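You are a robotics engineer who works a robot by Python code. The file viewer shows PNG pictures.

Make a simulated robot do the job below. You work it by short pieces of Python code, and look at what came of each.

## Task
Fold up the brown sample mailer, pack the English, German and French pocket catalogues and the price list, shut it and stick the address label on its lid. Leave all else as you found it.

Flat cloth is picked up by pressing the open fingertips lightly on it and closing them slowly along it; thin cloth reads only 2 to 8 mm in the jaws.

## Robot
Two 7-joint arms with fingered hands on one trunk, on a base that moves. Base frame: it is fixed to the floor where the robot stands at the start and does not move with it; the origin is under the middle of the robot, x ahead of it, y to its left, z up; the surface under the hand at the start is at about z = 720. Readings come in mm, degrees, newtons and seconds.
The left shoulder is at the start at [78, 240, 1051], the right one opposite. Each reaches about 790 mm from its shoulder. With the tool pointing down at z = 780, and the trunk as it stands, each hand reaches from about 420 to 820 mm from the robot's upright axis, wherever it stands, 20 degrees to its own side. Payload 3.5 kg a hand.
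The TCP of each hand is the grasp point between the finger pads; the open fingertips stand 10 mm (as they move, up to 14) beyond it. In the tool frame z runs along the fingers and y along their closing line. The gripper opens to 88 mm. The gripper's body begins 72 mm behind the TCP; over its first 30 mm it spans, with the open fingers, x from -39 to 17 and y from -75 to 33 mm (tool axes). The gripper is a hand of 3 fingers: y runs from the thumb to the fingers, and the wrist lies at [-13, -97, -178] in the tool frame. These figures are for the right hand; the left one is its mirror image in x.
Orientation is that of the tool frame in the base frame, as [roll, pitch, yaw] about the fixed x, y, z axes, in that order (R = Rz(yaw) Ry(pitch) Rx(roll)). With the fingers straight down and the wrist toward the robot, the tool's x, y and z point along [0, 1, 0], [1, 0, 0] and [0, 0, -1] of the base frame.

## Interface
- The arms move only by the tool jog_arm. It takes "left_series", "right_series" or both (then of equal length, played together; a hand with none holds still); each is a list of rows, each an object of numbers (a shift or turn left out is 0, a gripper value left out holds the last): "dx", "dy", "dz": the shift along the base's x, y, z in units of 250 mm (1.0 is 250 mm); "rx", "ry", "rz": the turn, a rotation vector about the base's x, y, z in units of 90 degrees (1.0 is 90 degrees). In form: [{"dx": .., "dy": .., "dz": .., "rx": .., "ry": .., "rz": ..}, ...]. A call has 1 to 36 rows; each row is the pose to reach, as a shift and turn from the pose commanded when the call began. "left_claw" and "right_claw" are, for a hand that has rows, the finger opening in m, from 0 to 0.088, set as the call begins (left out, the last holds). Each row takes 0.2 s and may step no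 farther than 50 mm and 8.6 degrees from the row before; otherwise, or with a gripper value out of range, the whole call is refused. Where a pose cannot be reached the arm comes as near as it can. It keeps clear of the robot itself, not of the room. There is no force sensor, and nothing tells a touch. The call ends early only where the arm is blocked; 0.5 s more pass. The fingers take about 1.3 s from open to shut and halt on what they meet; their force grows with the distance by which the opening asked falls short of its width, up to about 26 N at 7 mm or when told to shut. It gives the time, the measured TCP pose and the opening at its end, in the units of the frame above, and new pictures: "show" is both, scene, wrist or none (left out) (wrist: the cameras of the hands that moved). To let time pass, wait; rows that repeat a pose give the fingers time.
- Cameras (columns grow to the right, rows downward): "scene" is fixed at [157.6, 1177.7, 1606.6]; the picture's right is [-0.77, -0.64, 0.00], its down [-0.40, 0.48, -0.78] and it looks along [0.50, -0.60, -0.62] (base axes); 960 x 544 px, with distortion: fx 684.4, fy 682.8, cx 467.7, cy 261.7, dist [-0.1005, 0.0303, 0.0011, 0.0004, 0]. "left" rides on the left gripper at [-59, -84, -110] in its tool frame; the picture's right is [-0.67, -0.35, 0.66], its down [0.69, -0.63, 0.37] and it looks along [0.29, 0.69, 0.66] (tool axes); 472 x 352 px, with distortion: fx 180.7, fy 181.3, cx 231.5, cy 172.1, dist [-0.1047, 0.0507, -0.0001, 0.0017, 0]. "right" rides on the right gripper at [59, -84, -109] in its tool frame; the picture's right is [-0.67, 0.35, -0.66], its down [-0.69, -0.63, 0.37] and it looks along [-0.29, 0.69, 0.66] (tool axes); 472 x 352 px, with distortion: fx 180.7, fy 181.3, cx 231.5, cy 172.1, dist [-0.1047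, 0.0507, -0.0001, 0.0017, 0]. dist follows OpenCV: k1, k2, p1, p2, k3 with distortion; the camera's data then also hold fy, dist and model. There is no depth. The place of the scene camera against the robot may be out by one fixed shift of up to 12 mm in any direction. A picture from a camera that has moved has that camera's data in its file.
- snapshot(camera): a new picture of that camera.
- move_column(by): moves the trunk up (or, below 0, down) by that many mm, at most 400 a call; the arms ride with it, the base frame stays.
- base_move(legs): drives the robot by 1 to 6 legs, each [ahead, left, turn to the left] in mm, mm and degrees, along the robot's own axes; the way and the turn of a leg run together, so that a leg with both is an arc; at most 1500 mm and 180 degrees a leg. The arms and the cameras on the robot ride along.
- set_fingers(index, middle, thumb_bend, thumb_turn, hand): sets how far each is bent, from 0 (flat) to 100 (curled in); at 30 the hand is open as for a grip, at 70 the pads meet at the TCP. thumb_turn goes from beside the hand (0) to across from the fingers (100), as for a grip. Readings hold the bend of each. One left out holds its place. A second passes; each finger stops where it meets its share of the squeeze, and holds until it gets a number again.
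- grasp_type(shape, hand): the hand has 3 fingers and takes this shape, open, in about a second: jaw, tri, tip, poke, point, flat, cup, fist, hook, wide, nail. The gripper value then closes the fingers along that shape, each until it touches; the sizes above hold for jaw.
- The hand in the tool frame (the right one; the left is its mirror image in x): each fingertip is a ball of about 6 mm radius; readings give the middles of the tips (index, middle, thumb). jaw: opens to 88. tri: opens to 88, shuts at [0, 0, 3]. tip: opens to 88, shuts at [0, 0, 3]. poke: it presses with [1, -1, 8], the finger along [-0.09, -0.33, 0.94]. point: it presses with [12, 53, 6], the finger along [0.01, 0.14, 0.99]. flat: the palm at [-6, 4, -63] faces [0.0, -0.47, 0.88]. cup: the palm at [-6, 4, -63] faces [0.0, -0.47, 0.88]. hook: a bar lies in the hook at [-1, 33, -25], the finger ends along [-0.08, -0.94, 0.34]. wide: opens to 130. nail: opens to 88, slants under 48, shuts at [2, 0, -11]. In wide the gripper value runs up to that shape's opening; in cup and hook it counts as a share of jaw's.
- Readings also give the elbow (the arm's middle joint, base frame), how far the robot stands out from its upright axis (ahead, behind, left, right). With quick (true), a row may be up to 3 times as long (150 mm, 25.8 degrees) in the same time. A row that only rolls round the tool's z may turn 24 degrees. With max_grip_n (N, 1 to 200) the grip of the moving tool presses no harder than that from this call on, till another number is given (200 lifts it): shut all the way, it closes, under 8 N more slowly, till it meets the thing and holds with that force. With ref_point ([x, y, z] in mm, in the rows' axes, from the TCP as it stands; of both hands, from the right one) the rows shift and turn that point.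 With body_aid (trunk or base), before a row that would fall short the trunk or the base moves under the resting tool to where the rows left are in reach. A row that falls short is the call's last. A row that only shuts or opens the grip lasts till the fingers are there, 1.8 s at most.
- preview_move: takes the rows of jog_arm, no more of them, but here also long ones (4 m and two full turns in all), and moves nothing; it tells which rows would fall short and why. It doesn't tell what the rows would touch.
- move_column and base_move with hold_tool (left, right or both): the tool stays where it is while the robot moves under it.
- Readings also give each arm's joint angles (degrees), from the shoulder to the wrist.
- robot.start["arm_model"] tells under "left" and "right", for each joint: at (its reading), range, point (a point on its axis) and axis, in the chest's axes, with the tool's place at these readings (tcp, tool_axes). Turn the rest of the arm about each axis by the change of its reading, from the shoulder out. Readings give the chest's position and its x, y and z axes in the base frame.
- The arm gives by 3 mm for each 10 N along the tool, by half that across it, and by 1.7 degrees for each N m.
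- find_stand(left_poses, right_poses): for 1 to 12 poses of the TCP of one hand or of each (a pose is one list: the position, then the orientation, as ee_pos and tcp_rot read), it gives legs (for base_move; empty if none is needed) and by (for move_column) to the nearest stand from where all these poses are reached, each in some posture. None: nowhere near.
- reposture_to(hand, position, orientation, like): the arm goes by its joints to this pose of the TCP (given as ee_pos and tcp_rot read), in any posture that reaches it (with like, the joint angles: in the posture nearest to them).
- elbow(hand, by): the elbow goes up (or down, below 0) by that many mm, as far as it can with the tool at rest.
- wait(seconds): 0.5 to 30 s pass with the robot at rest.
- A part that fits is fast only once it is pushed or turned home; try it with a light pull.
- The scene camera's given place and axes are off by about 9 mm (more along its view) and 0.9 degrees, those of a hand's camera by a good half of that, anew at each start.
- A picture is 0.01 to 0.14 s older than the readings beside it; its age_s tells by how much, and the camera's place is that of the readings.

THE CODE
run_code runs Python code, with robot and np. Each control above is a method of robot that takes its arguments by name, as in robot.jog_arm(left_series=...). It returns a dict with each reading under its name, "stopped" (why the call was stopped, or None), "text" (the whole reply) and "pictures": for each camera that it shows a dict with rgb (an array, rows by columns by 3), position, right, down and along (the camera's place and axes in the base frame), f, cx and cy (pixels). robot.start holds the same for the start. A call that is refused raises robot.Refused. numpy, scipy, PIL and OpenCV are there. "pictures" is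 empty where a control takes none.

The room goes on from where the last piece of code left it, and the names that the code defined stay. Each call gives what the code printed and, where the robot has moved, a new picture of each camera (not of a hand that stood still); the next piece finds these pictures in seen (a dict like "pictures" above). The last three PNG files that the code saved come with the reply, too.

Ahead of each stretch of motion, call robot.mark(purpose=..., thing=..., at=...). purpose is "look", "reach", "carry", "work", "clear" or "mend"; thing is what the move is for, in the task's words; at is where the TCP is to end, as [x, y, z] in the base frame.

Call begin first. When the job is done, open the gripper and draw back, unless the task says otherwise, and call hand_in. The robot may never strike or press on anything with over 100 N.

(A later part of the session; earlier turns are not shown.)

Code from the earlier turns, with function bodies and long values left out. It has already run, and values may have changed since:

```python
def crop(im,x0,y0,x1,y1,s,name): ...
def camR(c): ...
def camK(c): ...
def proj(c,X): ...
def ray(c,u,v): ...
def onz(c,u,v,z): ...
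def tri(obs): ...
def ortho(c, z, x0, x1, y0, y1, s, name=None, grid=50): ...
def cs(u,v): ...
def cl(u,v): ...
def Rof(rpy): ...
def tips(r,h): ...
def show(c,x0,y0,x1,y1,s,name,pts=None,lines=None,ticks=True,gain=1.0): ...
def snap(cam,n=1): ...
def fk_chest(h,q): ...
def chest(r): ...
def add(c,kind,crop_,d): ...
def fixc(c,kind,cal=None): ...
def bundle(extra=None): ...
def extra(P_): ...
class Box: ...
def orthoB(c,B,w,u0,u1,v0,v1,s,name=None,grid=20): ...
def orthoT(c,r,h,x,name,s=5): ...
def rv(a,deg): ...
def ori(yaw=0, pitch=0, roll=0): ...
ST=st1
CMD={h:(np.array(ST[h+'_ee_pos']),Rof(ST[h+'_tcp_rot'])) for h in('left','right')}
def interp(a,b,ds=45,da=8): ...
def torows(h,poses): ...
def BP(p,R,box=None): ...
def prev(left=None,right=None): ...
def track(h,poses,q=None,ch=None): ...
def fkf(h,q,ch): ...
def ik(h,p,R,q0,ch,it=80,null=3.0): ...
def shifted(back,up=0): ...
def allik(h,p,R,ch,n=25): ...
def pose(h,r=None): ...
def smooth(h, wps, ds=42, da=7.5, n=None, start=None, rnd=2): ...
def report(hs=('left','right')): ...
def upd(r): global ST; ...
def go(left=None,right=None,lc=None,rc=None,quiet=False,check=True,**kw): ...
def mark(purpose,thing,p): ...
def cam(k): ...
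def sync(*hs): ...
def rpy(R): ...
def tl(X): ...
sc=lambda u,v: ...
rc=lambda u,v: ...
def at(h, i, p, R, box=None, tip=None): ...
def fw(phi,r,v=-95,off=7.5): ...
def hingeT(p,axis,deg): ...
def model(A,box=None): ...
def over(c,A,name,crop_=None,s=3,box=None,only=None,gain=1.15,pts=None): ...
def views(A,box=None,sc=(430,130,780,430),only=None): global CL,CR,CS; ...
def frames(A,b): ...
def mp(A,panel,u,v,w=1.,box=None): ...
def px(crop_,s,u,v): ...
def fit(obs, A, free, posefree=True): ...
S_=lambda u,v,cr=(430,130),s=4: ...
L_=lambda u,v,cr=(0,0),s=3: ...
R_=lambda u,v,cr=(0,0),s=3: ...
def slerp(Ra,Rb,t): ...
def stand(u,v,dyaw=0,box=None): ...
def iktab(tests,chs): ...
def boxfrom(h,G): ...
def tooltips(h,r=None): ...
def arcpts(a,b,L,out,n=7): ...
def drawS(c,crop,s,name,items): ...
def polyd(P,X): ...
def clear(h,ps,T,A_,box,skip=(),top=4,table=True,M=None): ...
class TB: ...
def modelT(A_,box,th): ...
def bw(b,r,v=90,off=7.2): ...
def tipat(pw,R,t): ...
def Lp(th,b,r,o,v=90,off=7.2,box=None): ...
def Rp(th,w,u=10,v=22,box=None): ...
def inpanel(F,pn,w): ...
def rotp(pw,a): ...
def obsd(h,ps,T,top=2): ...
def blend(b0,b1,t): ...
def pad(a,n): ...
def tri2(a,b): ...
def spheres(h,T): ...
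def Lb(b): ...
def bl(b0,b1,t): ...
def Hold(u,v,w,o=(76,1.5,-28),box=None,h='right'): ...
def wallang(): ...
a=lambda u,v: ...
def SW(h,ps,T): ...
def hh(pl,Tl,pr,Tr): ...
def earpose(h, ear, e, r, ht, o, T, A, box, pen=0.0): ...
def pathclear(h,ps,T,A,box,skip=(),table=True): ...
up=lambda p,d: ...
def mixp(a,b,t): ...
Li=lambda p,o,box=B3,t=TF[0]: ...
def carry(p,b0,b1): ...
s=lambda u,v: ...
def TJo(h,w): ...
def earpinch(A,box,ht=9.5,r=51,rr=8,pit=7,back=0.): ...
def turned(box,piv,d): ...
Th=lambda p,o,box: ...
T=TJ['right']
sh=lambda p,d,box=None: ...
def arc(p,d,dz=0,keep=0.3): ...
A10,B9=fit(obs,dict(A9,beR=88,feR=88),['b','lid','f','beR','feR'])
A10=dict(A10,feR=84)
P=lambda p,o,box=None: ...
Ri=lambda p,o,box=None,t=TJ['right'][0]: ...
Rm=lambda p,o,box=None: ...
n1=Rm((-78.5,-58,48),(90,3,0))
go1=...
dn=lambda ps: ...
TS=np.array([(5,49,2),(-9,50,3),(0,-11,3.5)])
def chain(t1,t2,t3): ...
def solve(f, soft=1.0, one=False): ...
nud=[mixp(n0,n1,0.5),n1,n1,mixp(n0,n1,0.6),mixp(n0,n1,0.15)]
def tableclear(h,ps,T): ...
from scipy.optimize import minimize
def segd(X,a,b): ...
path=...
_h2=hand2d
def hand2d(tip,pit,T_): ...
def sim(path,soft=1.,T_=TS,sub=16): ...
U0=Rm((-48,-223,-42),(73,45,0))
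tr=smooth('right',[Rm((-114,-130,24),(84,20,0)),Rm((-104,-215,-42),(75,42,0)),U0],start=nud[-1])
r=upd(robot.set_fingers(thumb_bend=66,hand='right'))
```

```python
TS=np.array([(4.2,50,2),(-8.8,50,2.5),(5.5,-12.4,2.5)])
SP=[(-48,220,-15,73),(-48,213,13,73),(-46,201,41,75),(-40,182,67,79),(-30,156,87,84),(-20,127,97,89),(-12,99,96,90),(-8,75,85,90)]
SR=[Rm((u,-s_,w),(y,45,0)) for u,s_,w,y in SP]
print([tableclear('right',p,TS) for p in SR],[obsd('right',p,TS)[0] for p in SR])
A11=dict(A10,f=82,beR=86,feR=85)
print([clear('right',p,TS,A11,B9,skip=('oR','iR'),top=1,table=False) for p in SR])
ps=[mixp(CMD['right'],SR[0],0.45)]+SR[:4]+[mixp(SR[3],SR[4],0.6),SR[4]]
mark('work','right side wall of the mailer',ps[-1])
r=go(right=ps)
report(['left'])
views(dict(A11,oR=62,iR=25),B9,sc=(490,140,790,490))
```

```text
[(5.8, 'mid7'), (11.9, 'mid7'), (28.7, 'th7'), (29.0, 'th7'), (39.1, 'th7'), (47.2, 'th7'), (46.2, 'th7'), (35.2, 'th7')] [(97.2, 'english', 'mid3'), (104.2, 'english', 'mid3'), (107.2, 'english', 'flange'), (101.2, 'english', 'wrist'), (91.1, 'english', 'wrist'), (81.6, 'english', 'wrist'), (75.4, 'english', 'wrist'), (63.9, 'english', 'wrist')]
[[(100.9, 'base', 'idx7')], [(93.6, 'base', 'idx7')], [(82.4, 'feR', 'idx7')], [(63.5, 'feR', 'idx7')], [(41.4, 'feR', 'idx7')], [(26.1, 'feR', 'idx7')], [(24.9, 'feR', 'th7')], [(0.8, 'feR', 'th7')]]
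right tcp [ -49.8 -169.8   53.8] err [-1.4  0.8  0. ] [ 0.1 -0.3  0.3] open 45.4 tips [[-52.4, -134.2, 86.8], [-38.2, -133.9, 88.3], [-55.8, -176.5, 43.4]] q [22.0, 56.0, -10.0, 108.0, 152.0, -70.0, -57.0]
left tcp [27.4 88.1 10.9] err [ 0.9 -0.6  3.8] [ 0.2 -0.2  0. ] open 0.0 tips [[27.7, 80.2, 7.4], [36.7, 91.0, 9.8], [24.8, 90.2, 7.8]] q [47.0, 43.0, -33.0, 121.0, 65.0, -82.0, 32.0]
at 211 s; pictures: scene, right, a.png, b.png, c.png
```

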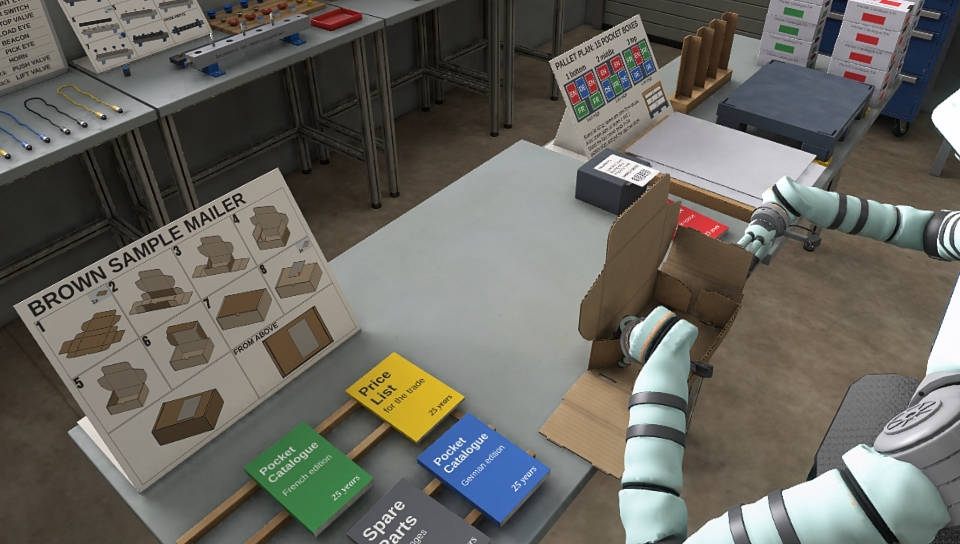

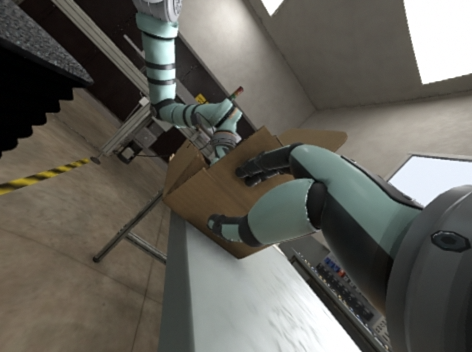

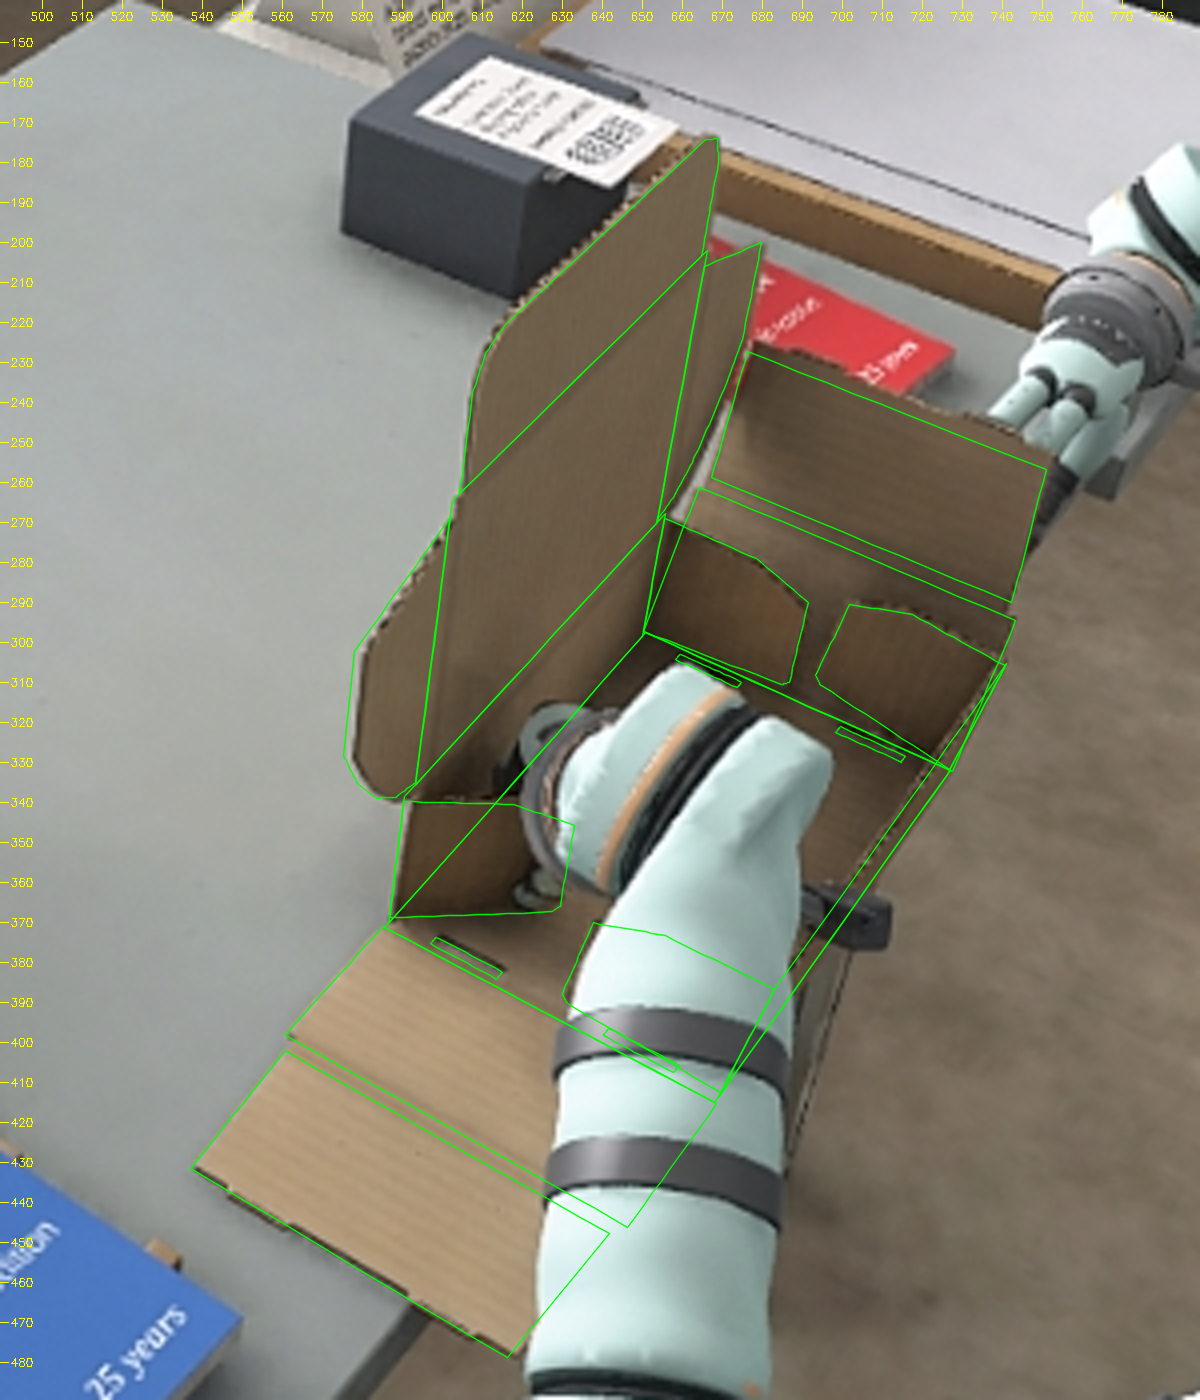

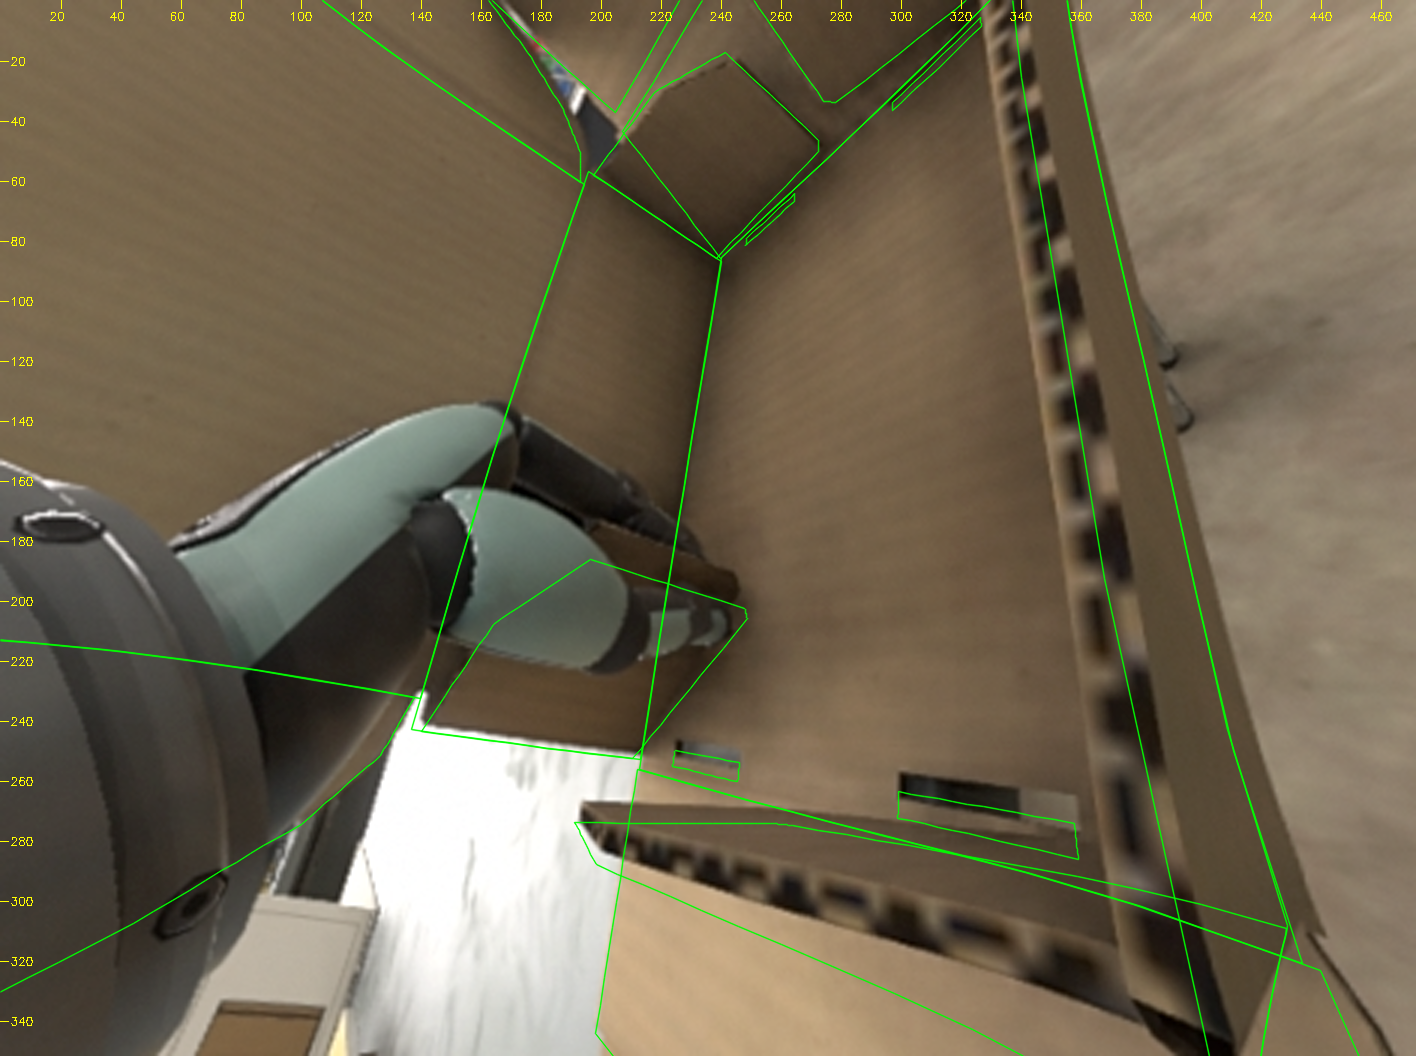

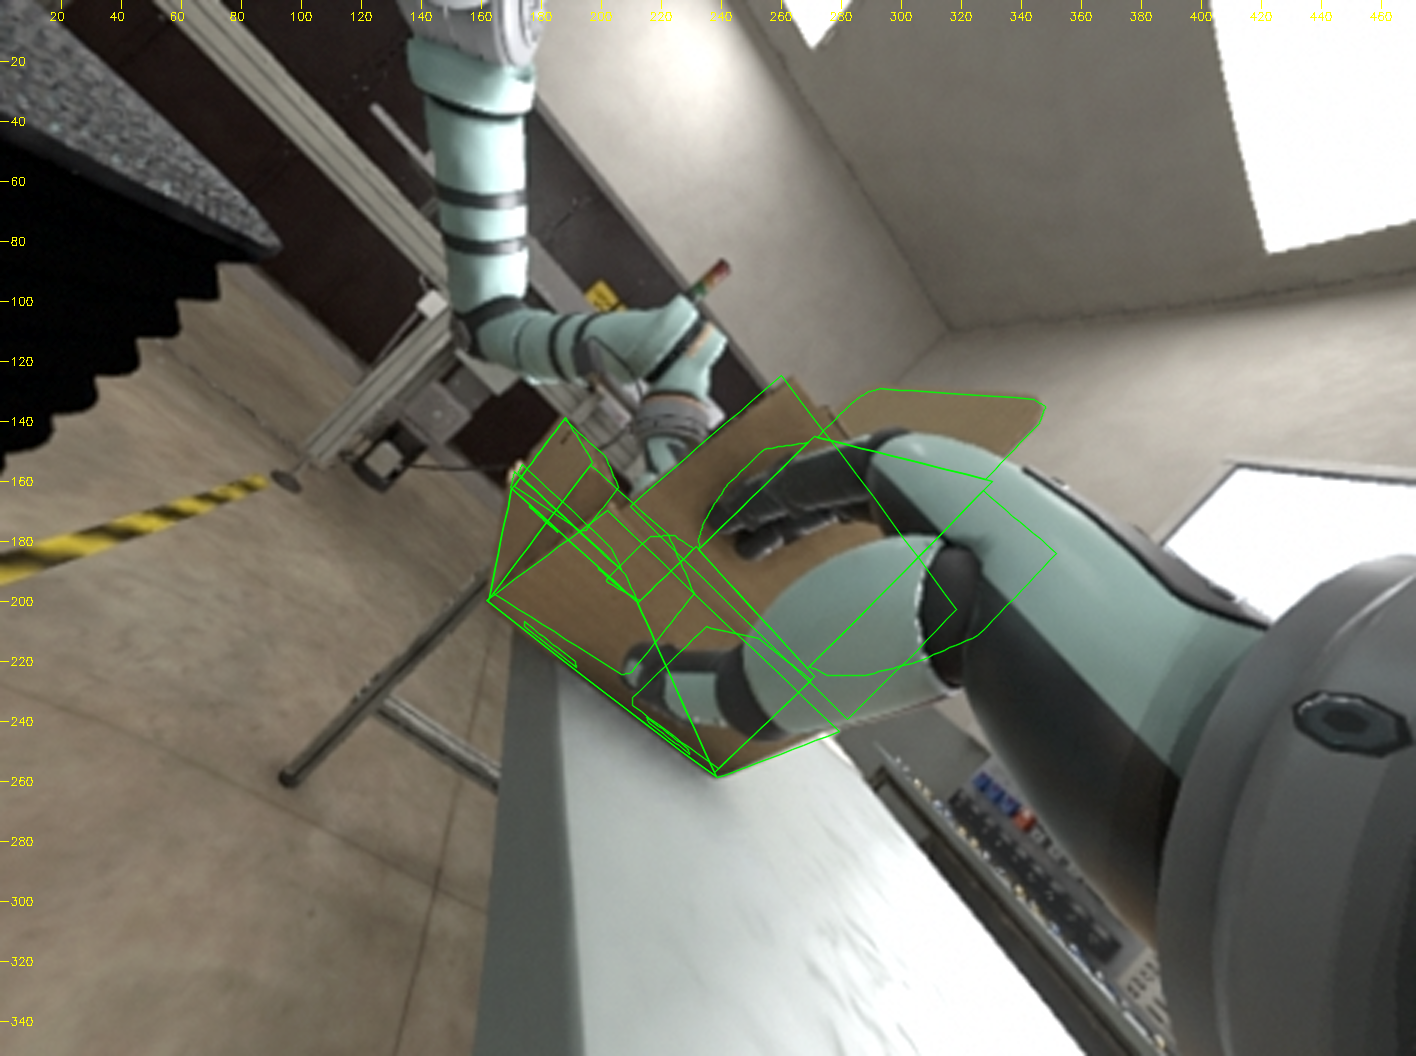

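```python
Rt=lambda s_,w,pit,u=-22:Ri((u,-s_,w),(90,pit,0),B9,TS[2])
SR[-1]=Rt(118.5,41,45)
ps=[mixp(SR[4],SR[5],0.5),SR[5],SR[6],mixp(SR[6],SR[7],0.6),SR[7]]
print([B9.L(p[0]+p[1]@TS[1]).round().tolist() for p in ps])
mark('work','right side wall of the mailer',ps[-1])
r=go(right=ps)
report(['left'])
views(dict(A11,oR=89,iR=82),B9,sc=(590,200,790,400))
```

```text
[[-25.0, -142.0, 92.0], [-20.0, -127.0, 97.0], [-12.0, -99.0, 96.0], [-10.0, -84.0, 90.0], [-8.0, -74.0, 85.0]]
right tcp [-24.6 -89.8  52.6] err [-1.1 -0.5  1.1] [ 0.4 -0.5  0.1] open 47.5 tips [[-30.9, -53.3, 86.7], [-16.5, -52.3, 86.7], [-29.9, -97.0, 42.1]] q [36.0, 48.0, -22.0, 103.0, 145.0, -68.0, -54.0]
left tcp [27.5 88.2 11. ] err [ 1.  -0.5  3.9] [ 0.1 -0.1  0.2] open 0.0 tips [[27.8, 80.3, 7.5], [36.8, 91.1, 9.9], [24.9, 90.2, 7.9]] q [47.0, 43.0, -33.0, 121.0, 64.0, -82.0, 32.0]
at 212 s; pictures: scene, right, a.png, b.png, c.png
```

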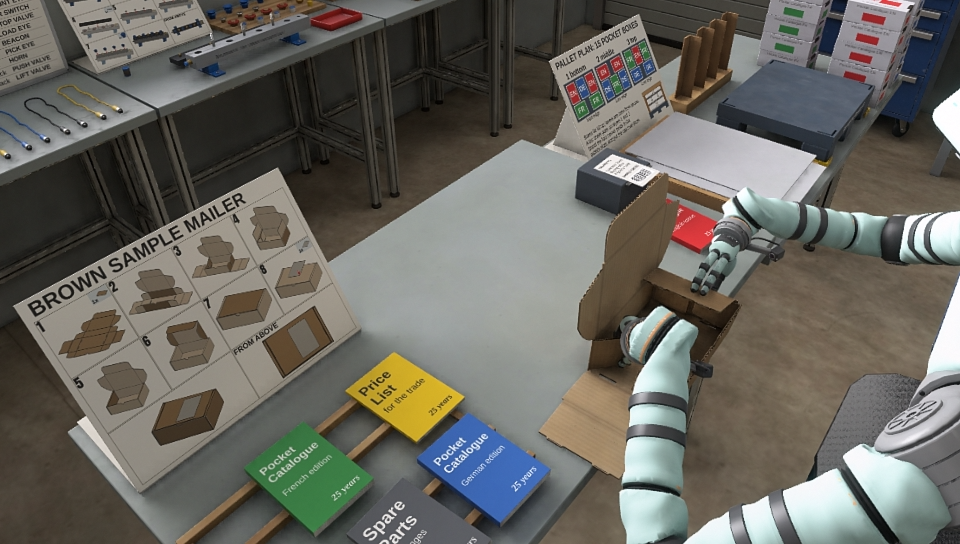

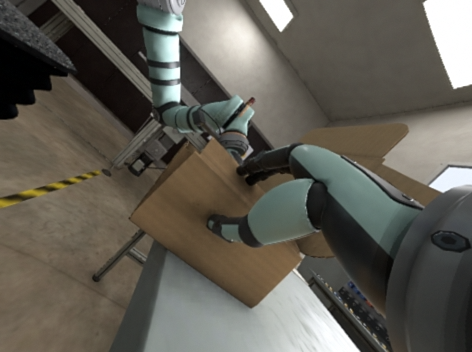

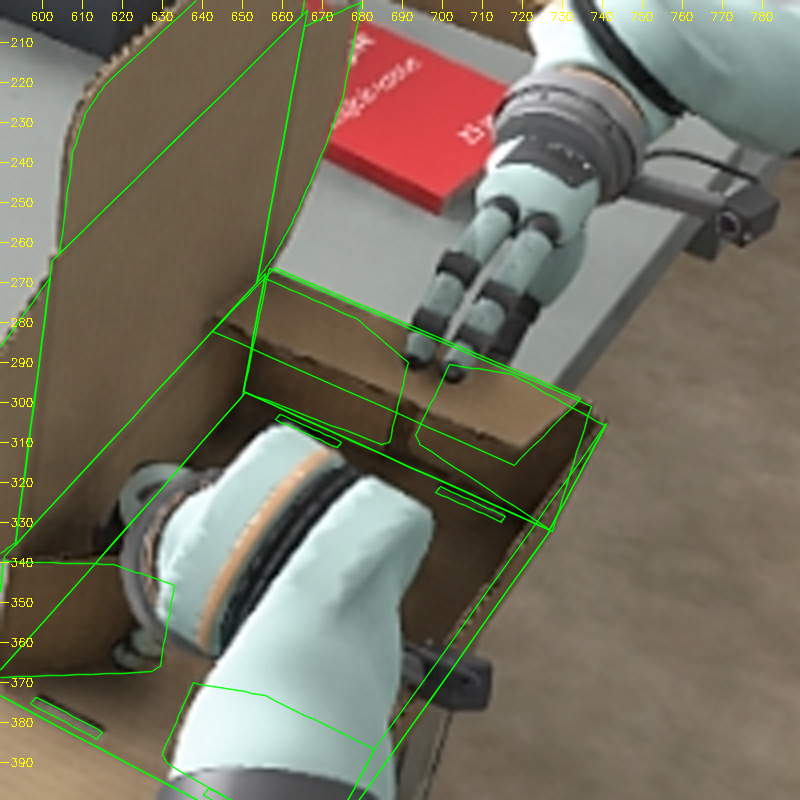

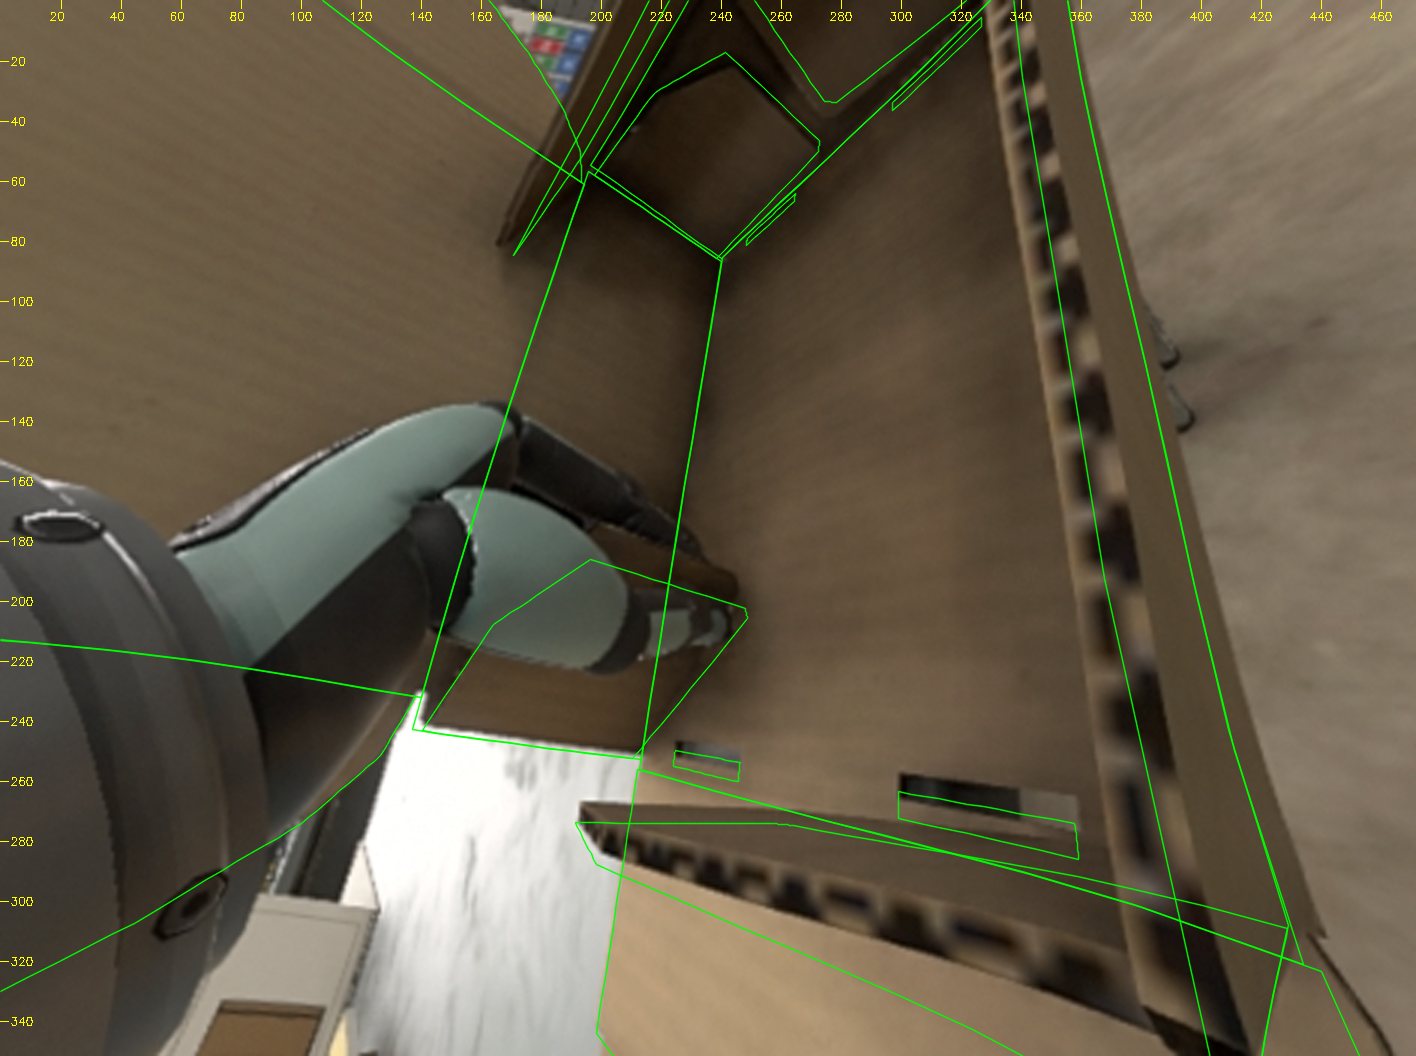

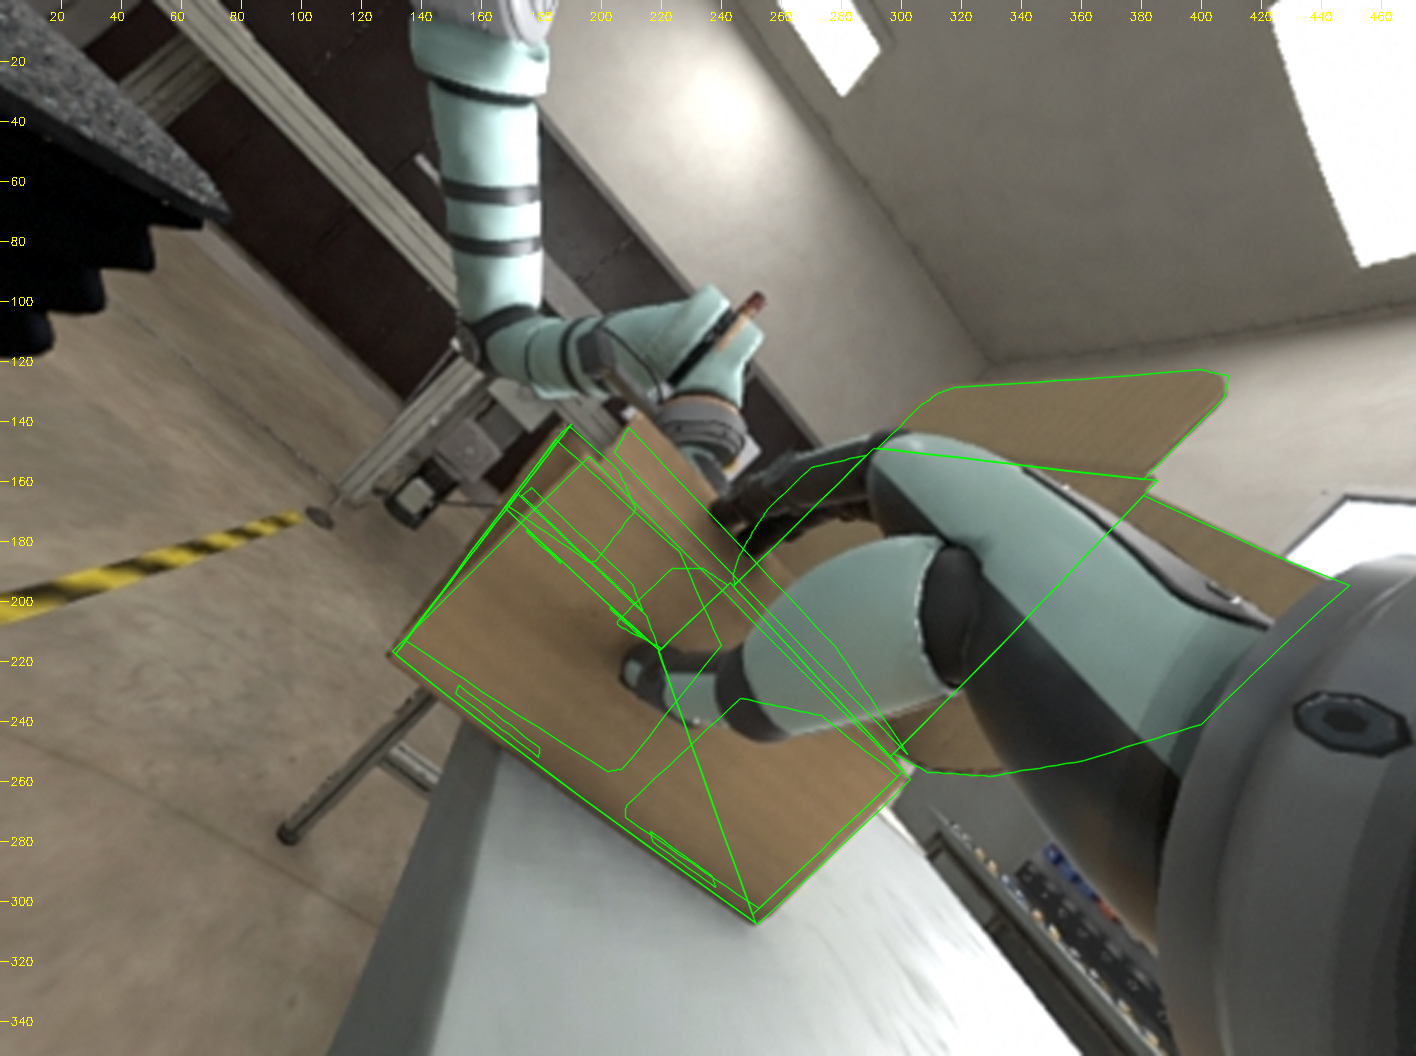

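```python
ps=[Rt(118.3,w,p) for p,w in((40,41),(33,40),(26,39),(19,37.5),(14,36.5),(11,36))]
print([B9.L(p[0]+p[1]@TS[1]).round().tolist() for p in ps],hh(CMD['left'],TJo('left',2),ps[-1],TS))
mark('work','right inner wall of the mailer',ps[-1])
r=go(right=ps)
report(['left'])
views(dict(A11,oR=88,iR=126),B9,sc=(590,200,790,400))
```

```text
[[-8.0, -70.0, 81.0], [-8.0, -66.0, 74.0], [-8.0, -62.0, 66.0], [-8.0, -59.0, 58.0], [-8.0, -58.0, 52.0], [-8.0, -57.0, 48.0]] (91.1, 'idx0', 'mid5')
right tcp [-23.7 -85.7  41.5] err [-0.1 -1.3  0.7] [ 0.1 -0.2  0.1] open 47.3 tips [[-30.0, -36.3, 49.0], [-15.6, -35.5, 48.6], [-25.7, -97.9, 38.0]] q [59.0, 58.0, -42.0, 112.0, 119.0, -70.0, -20.0]
left tcp [27.3 88.2 10.9] err [ 0.8 -0.5  3.8] [ 0.  -0.2  0.1] open 0.0 tips [[27.6, 80.3, 7.4], [36.6, 91.1, 9.8], [24.7, 90.2, 7.8]] q [47.0, 43.0, -33.0, 121.0, 64.0, -82.0, 32.0]
at 214 s; pictures: scene, right, a.png, b.png, c.png
```

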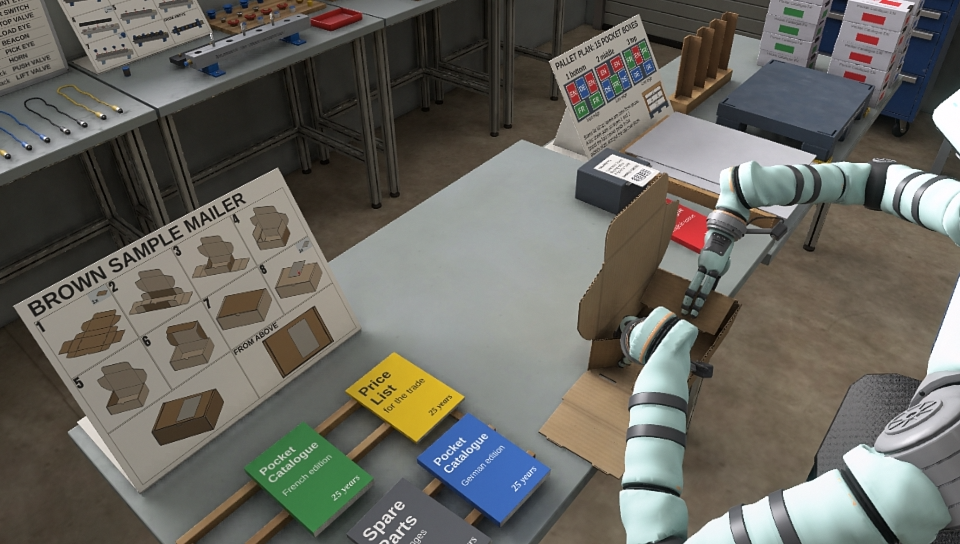

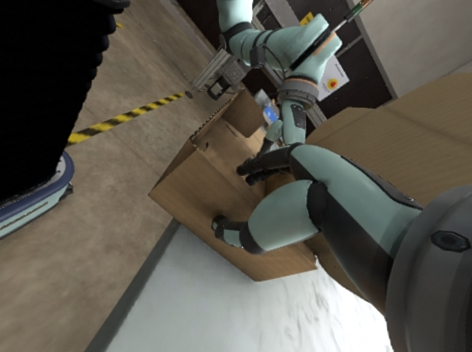

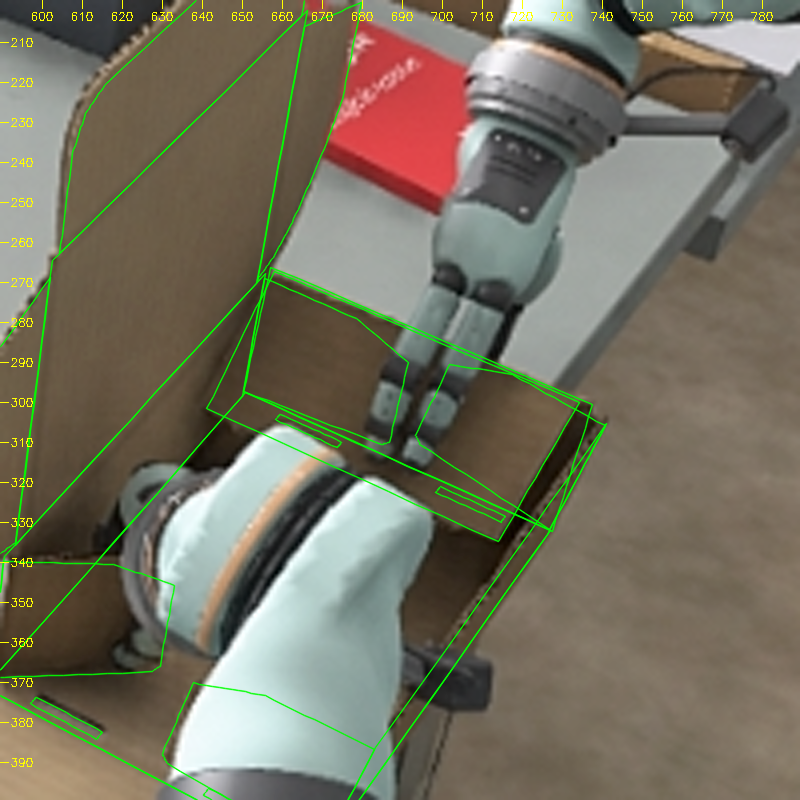

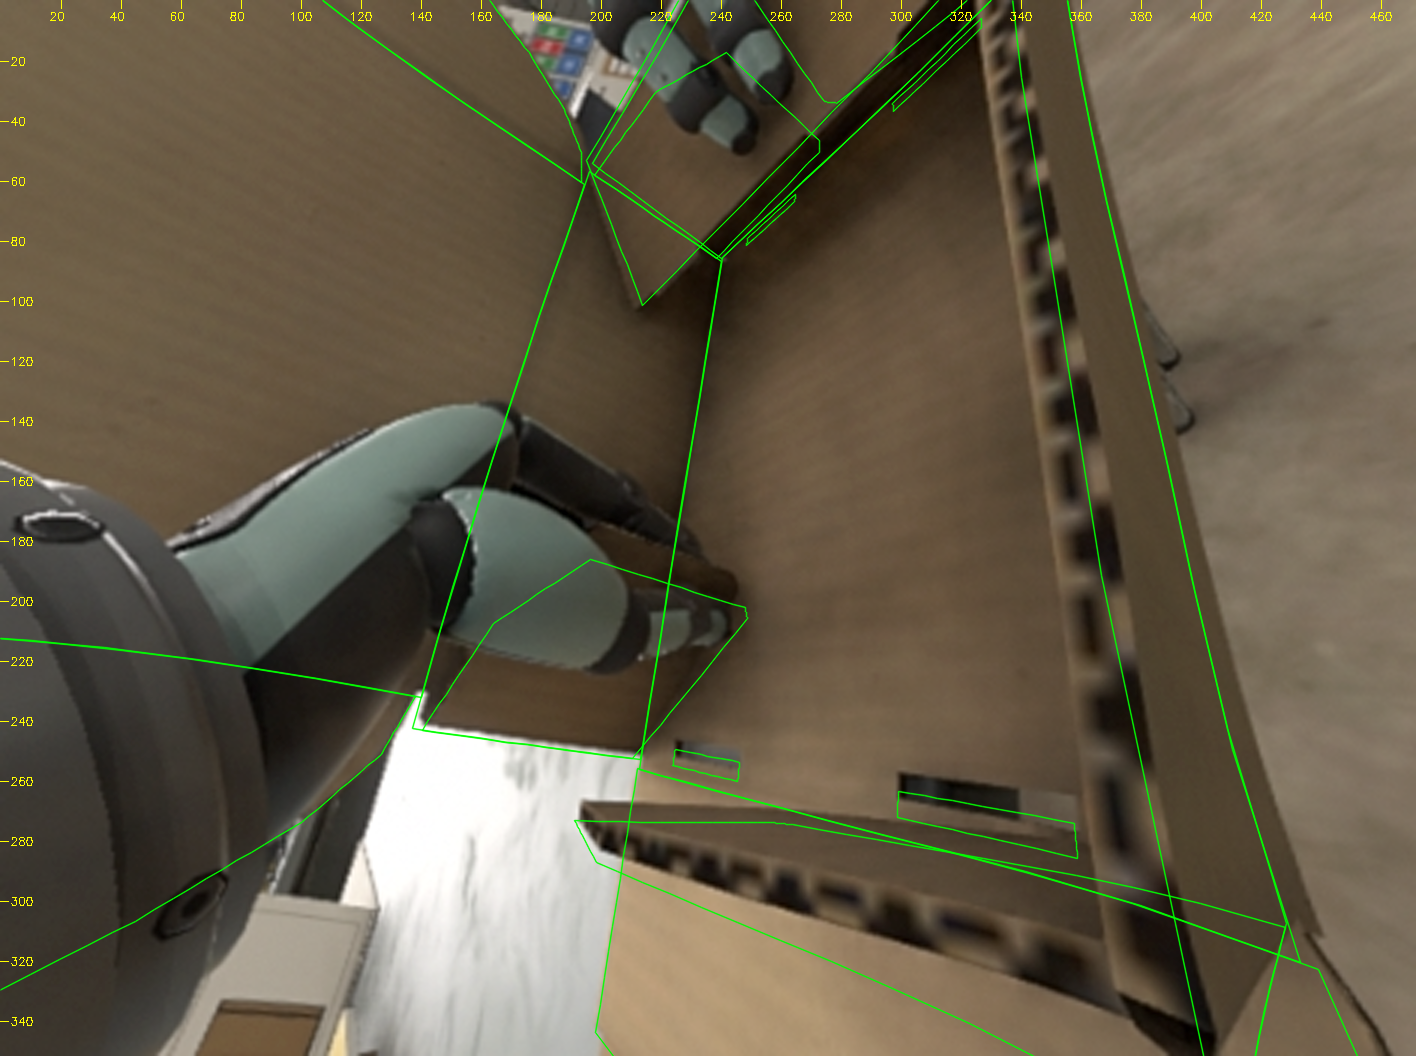

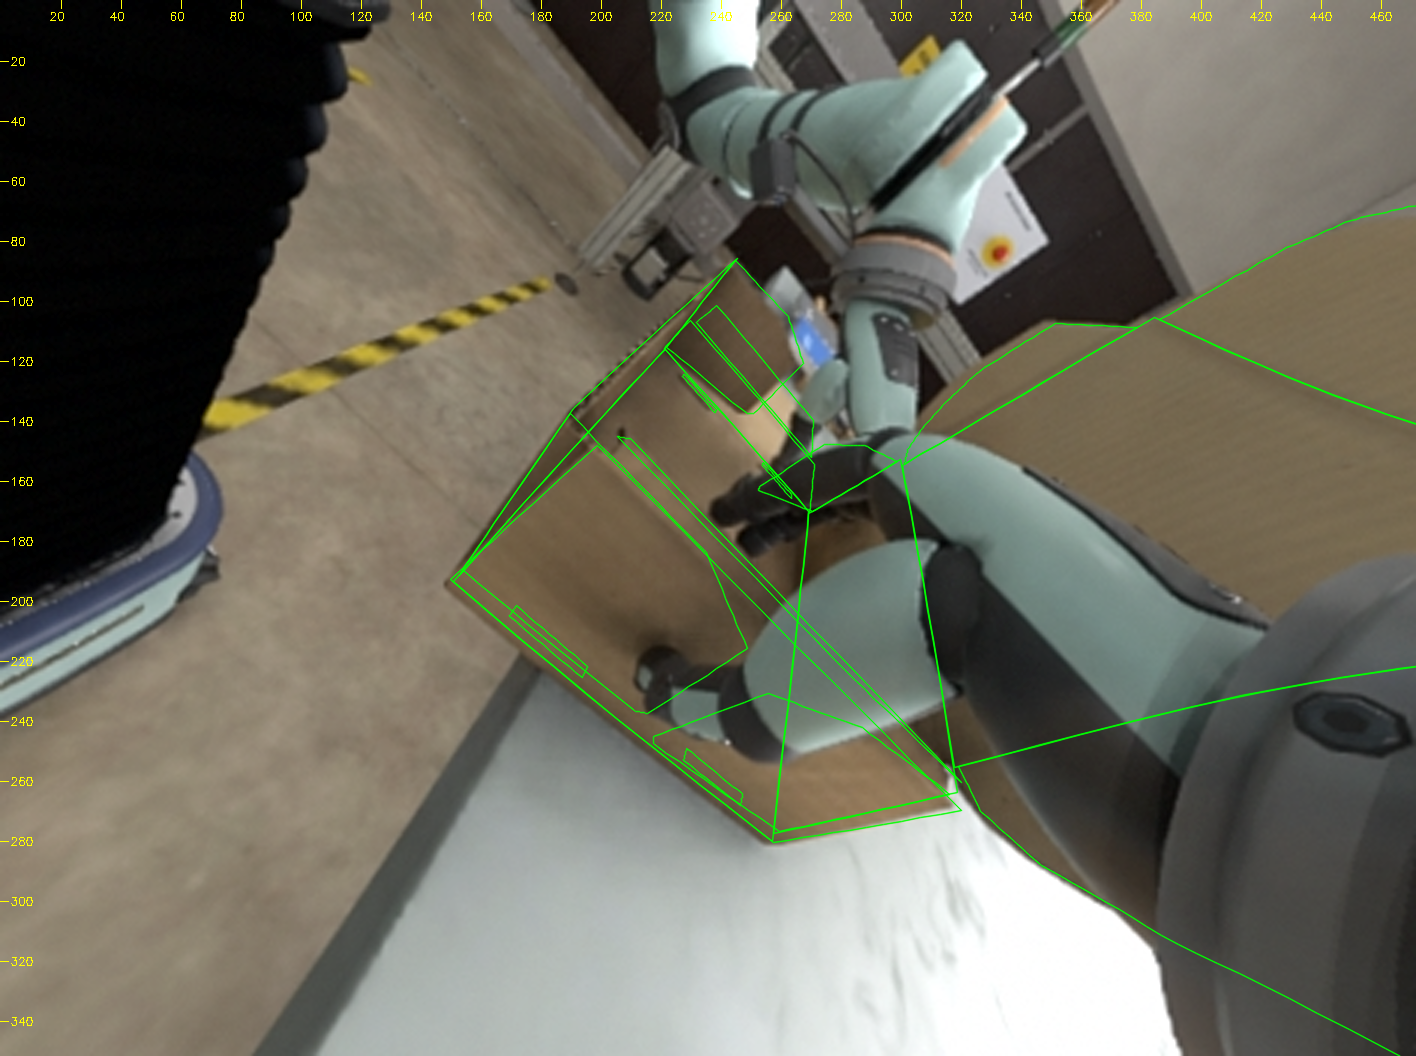

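```python
mark('work','right inner wall of the mailer',CMD['right'])
r=upd(robot.set_fingers(index=74,middle=74,hand='right'))
print(r['text'][:200]); print(ST['right_bend'],ST['right_fingertips'])
report()
views(dict(A11,oR=89,iR=178),B9,sc=(590,200,790,400))
```

```text
t: 215.0
left_ee_pos: [460.3, 455.3, 793.9]
left_tcp_rot: [171.6, -9.7, 39.4]
left_gripper_width: 0.0
left_shape: jaw
left_bend: [70.0, 71.0, 70.0, 100.0]
left_fingertips: [[-5.3, 5.8, 3.5], [8.7, 3.2
[38.0, 38.0, 62.0, 100.0] [[5.6, 41.4, 3.2], [-9.2, 41.1, 3.0], [2.2, -12.6, 1.1]]
left tcp [27.3 88.3 10.9] err [ 0.8 -0.4  3.8] [ 0.  -0.2  0.1] open 0.0 tips [[27.6, 80.4, 7.4], [36.6, 91.2, 9.8], [24.7, 90.3, 7.8]] q [47.0, 43.0, -33.0, 121.0, 64.0, -82.0, 32.0]
right tcp [-23.6 -85.3  41. ] err [-0.  -0.9  0.2] [ 0.  -0.1  0.2] open 38.4 tips [[-30.1, -44.2, 45.7], [-15.3, -44.2, 45.9], [-25.5, -97.5, 37.5]] q [59.0, 58.0, -42.0, 112.0, 119.0, -70.0, -20.0]
at 215 s; pictures: scene, right, a.png, b.png, c.png
```

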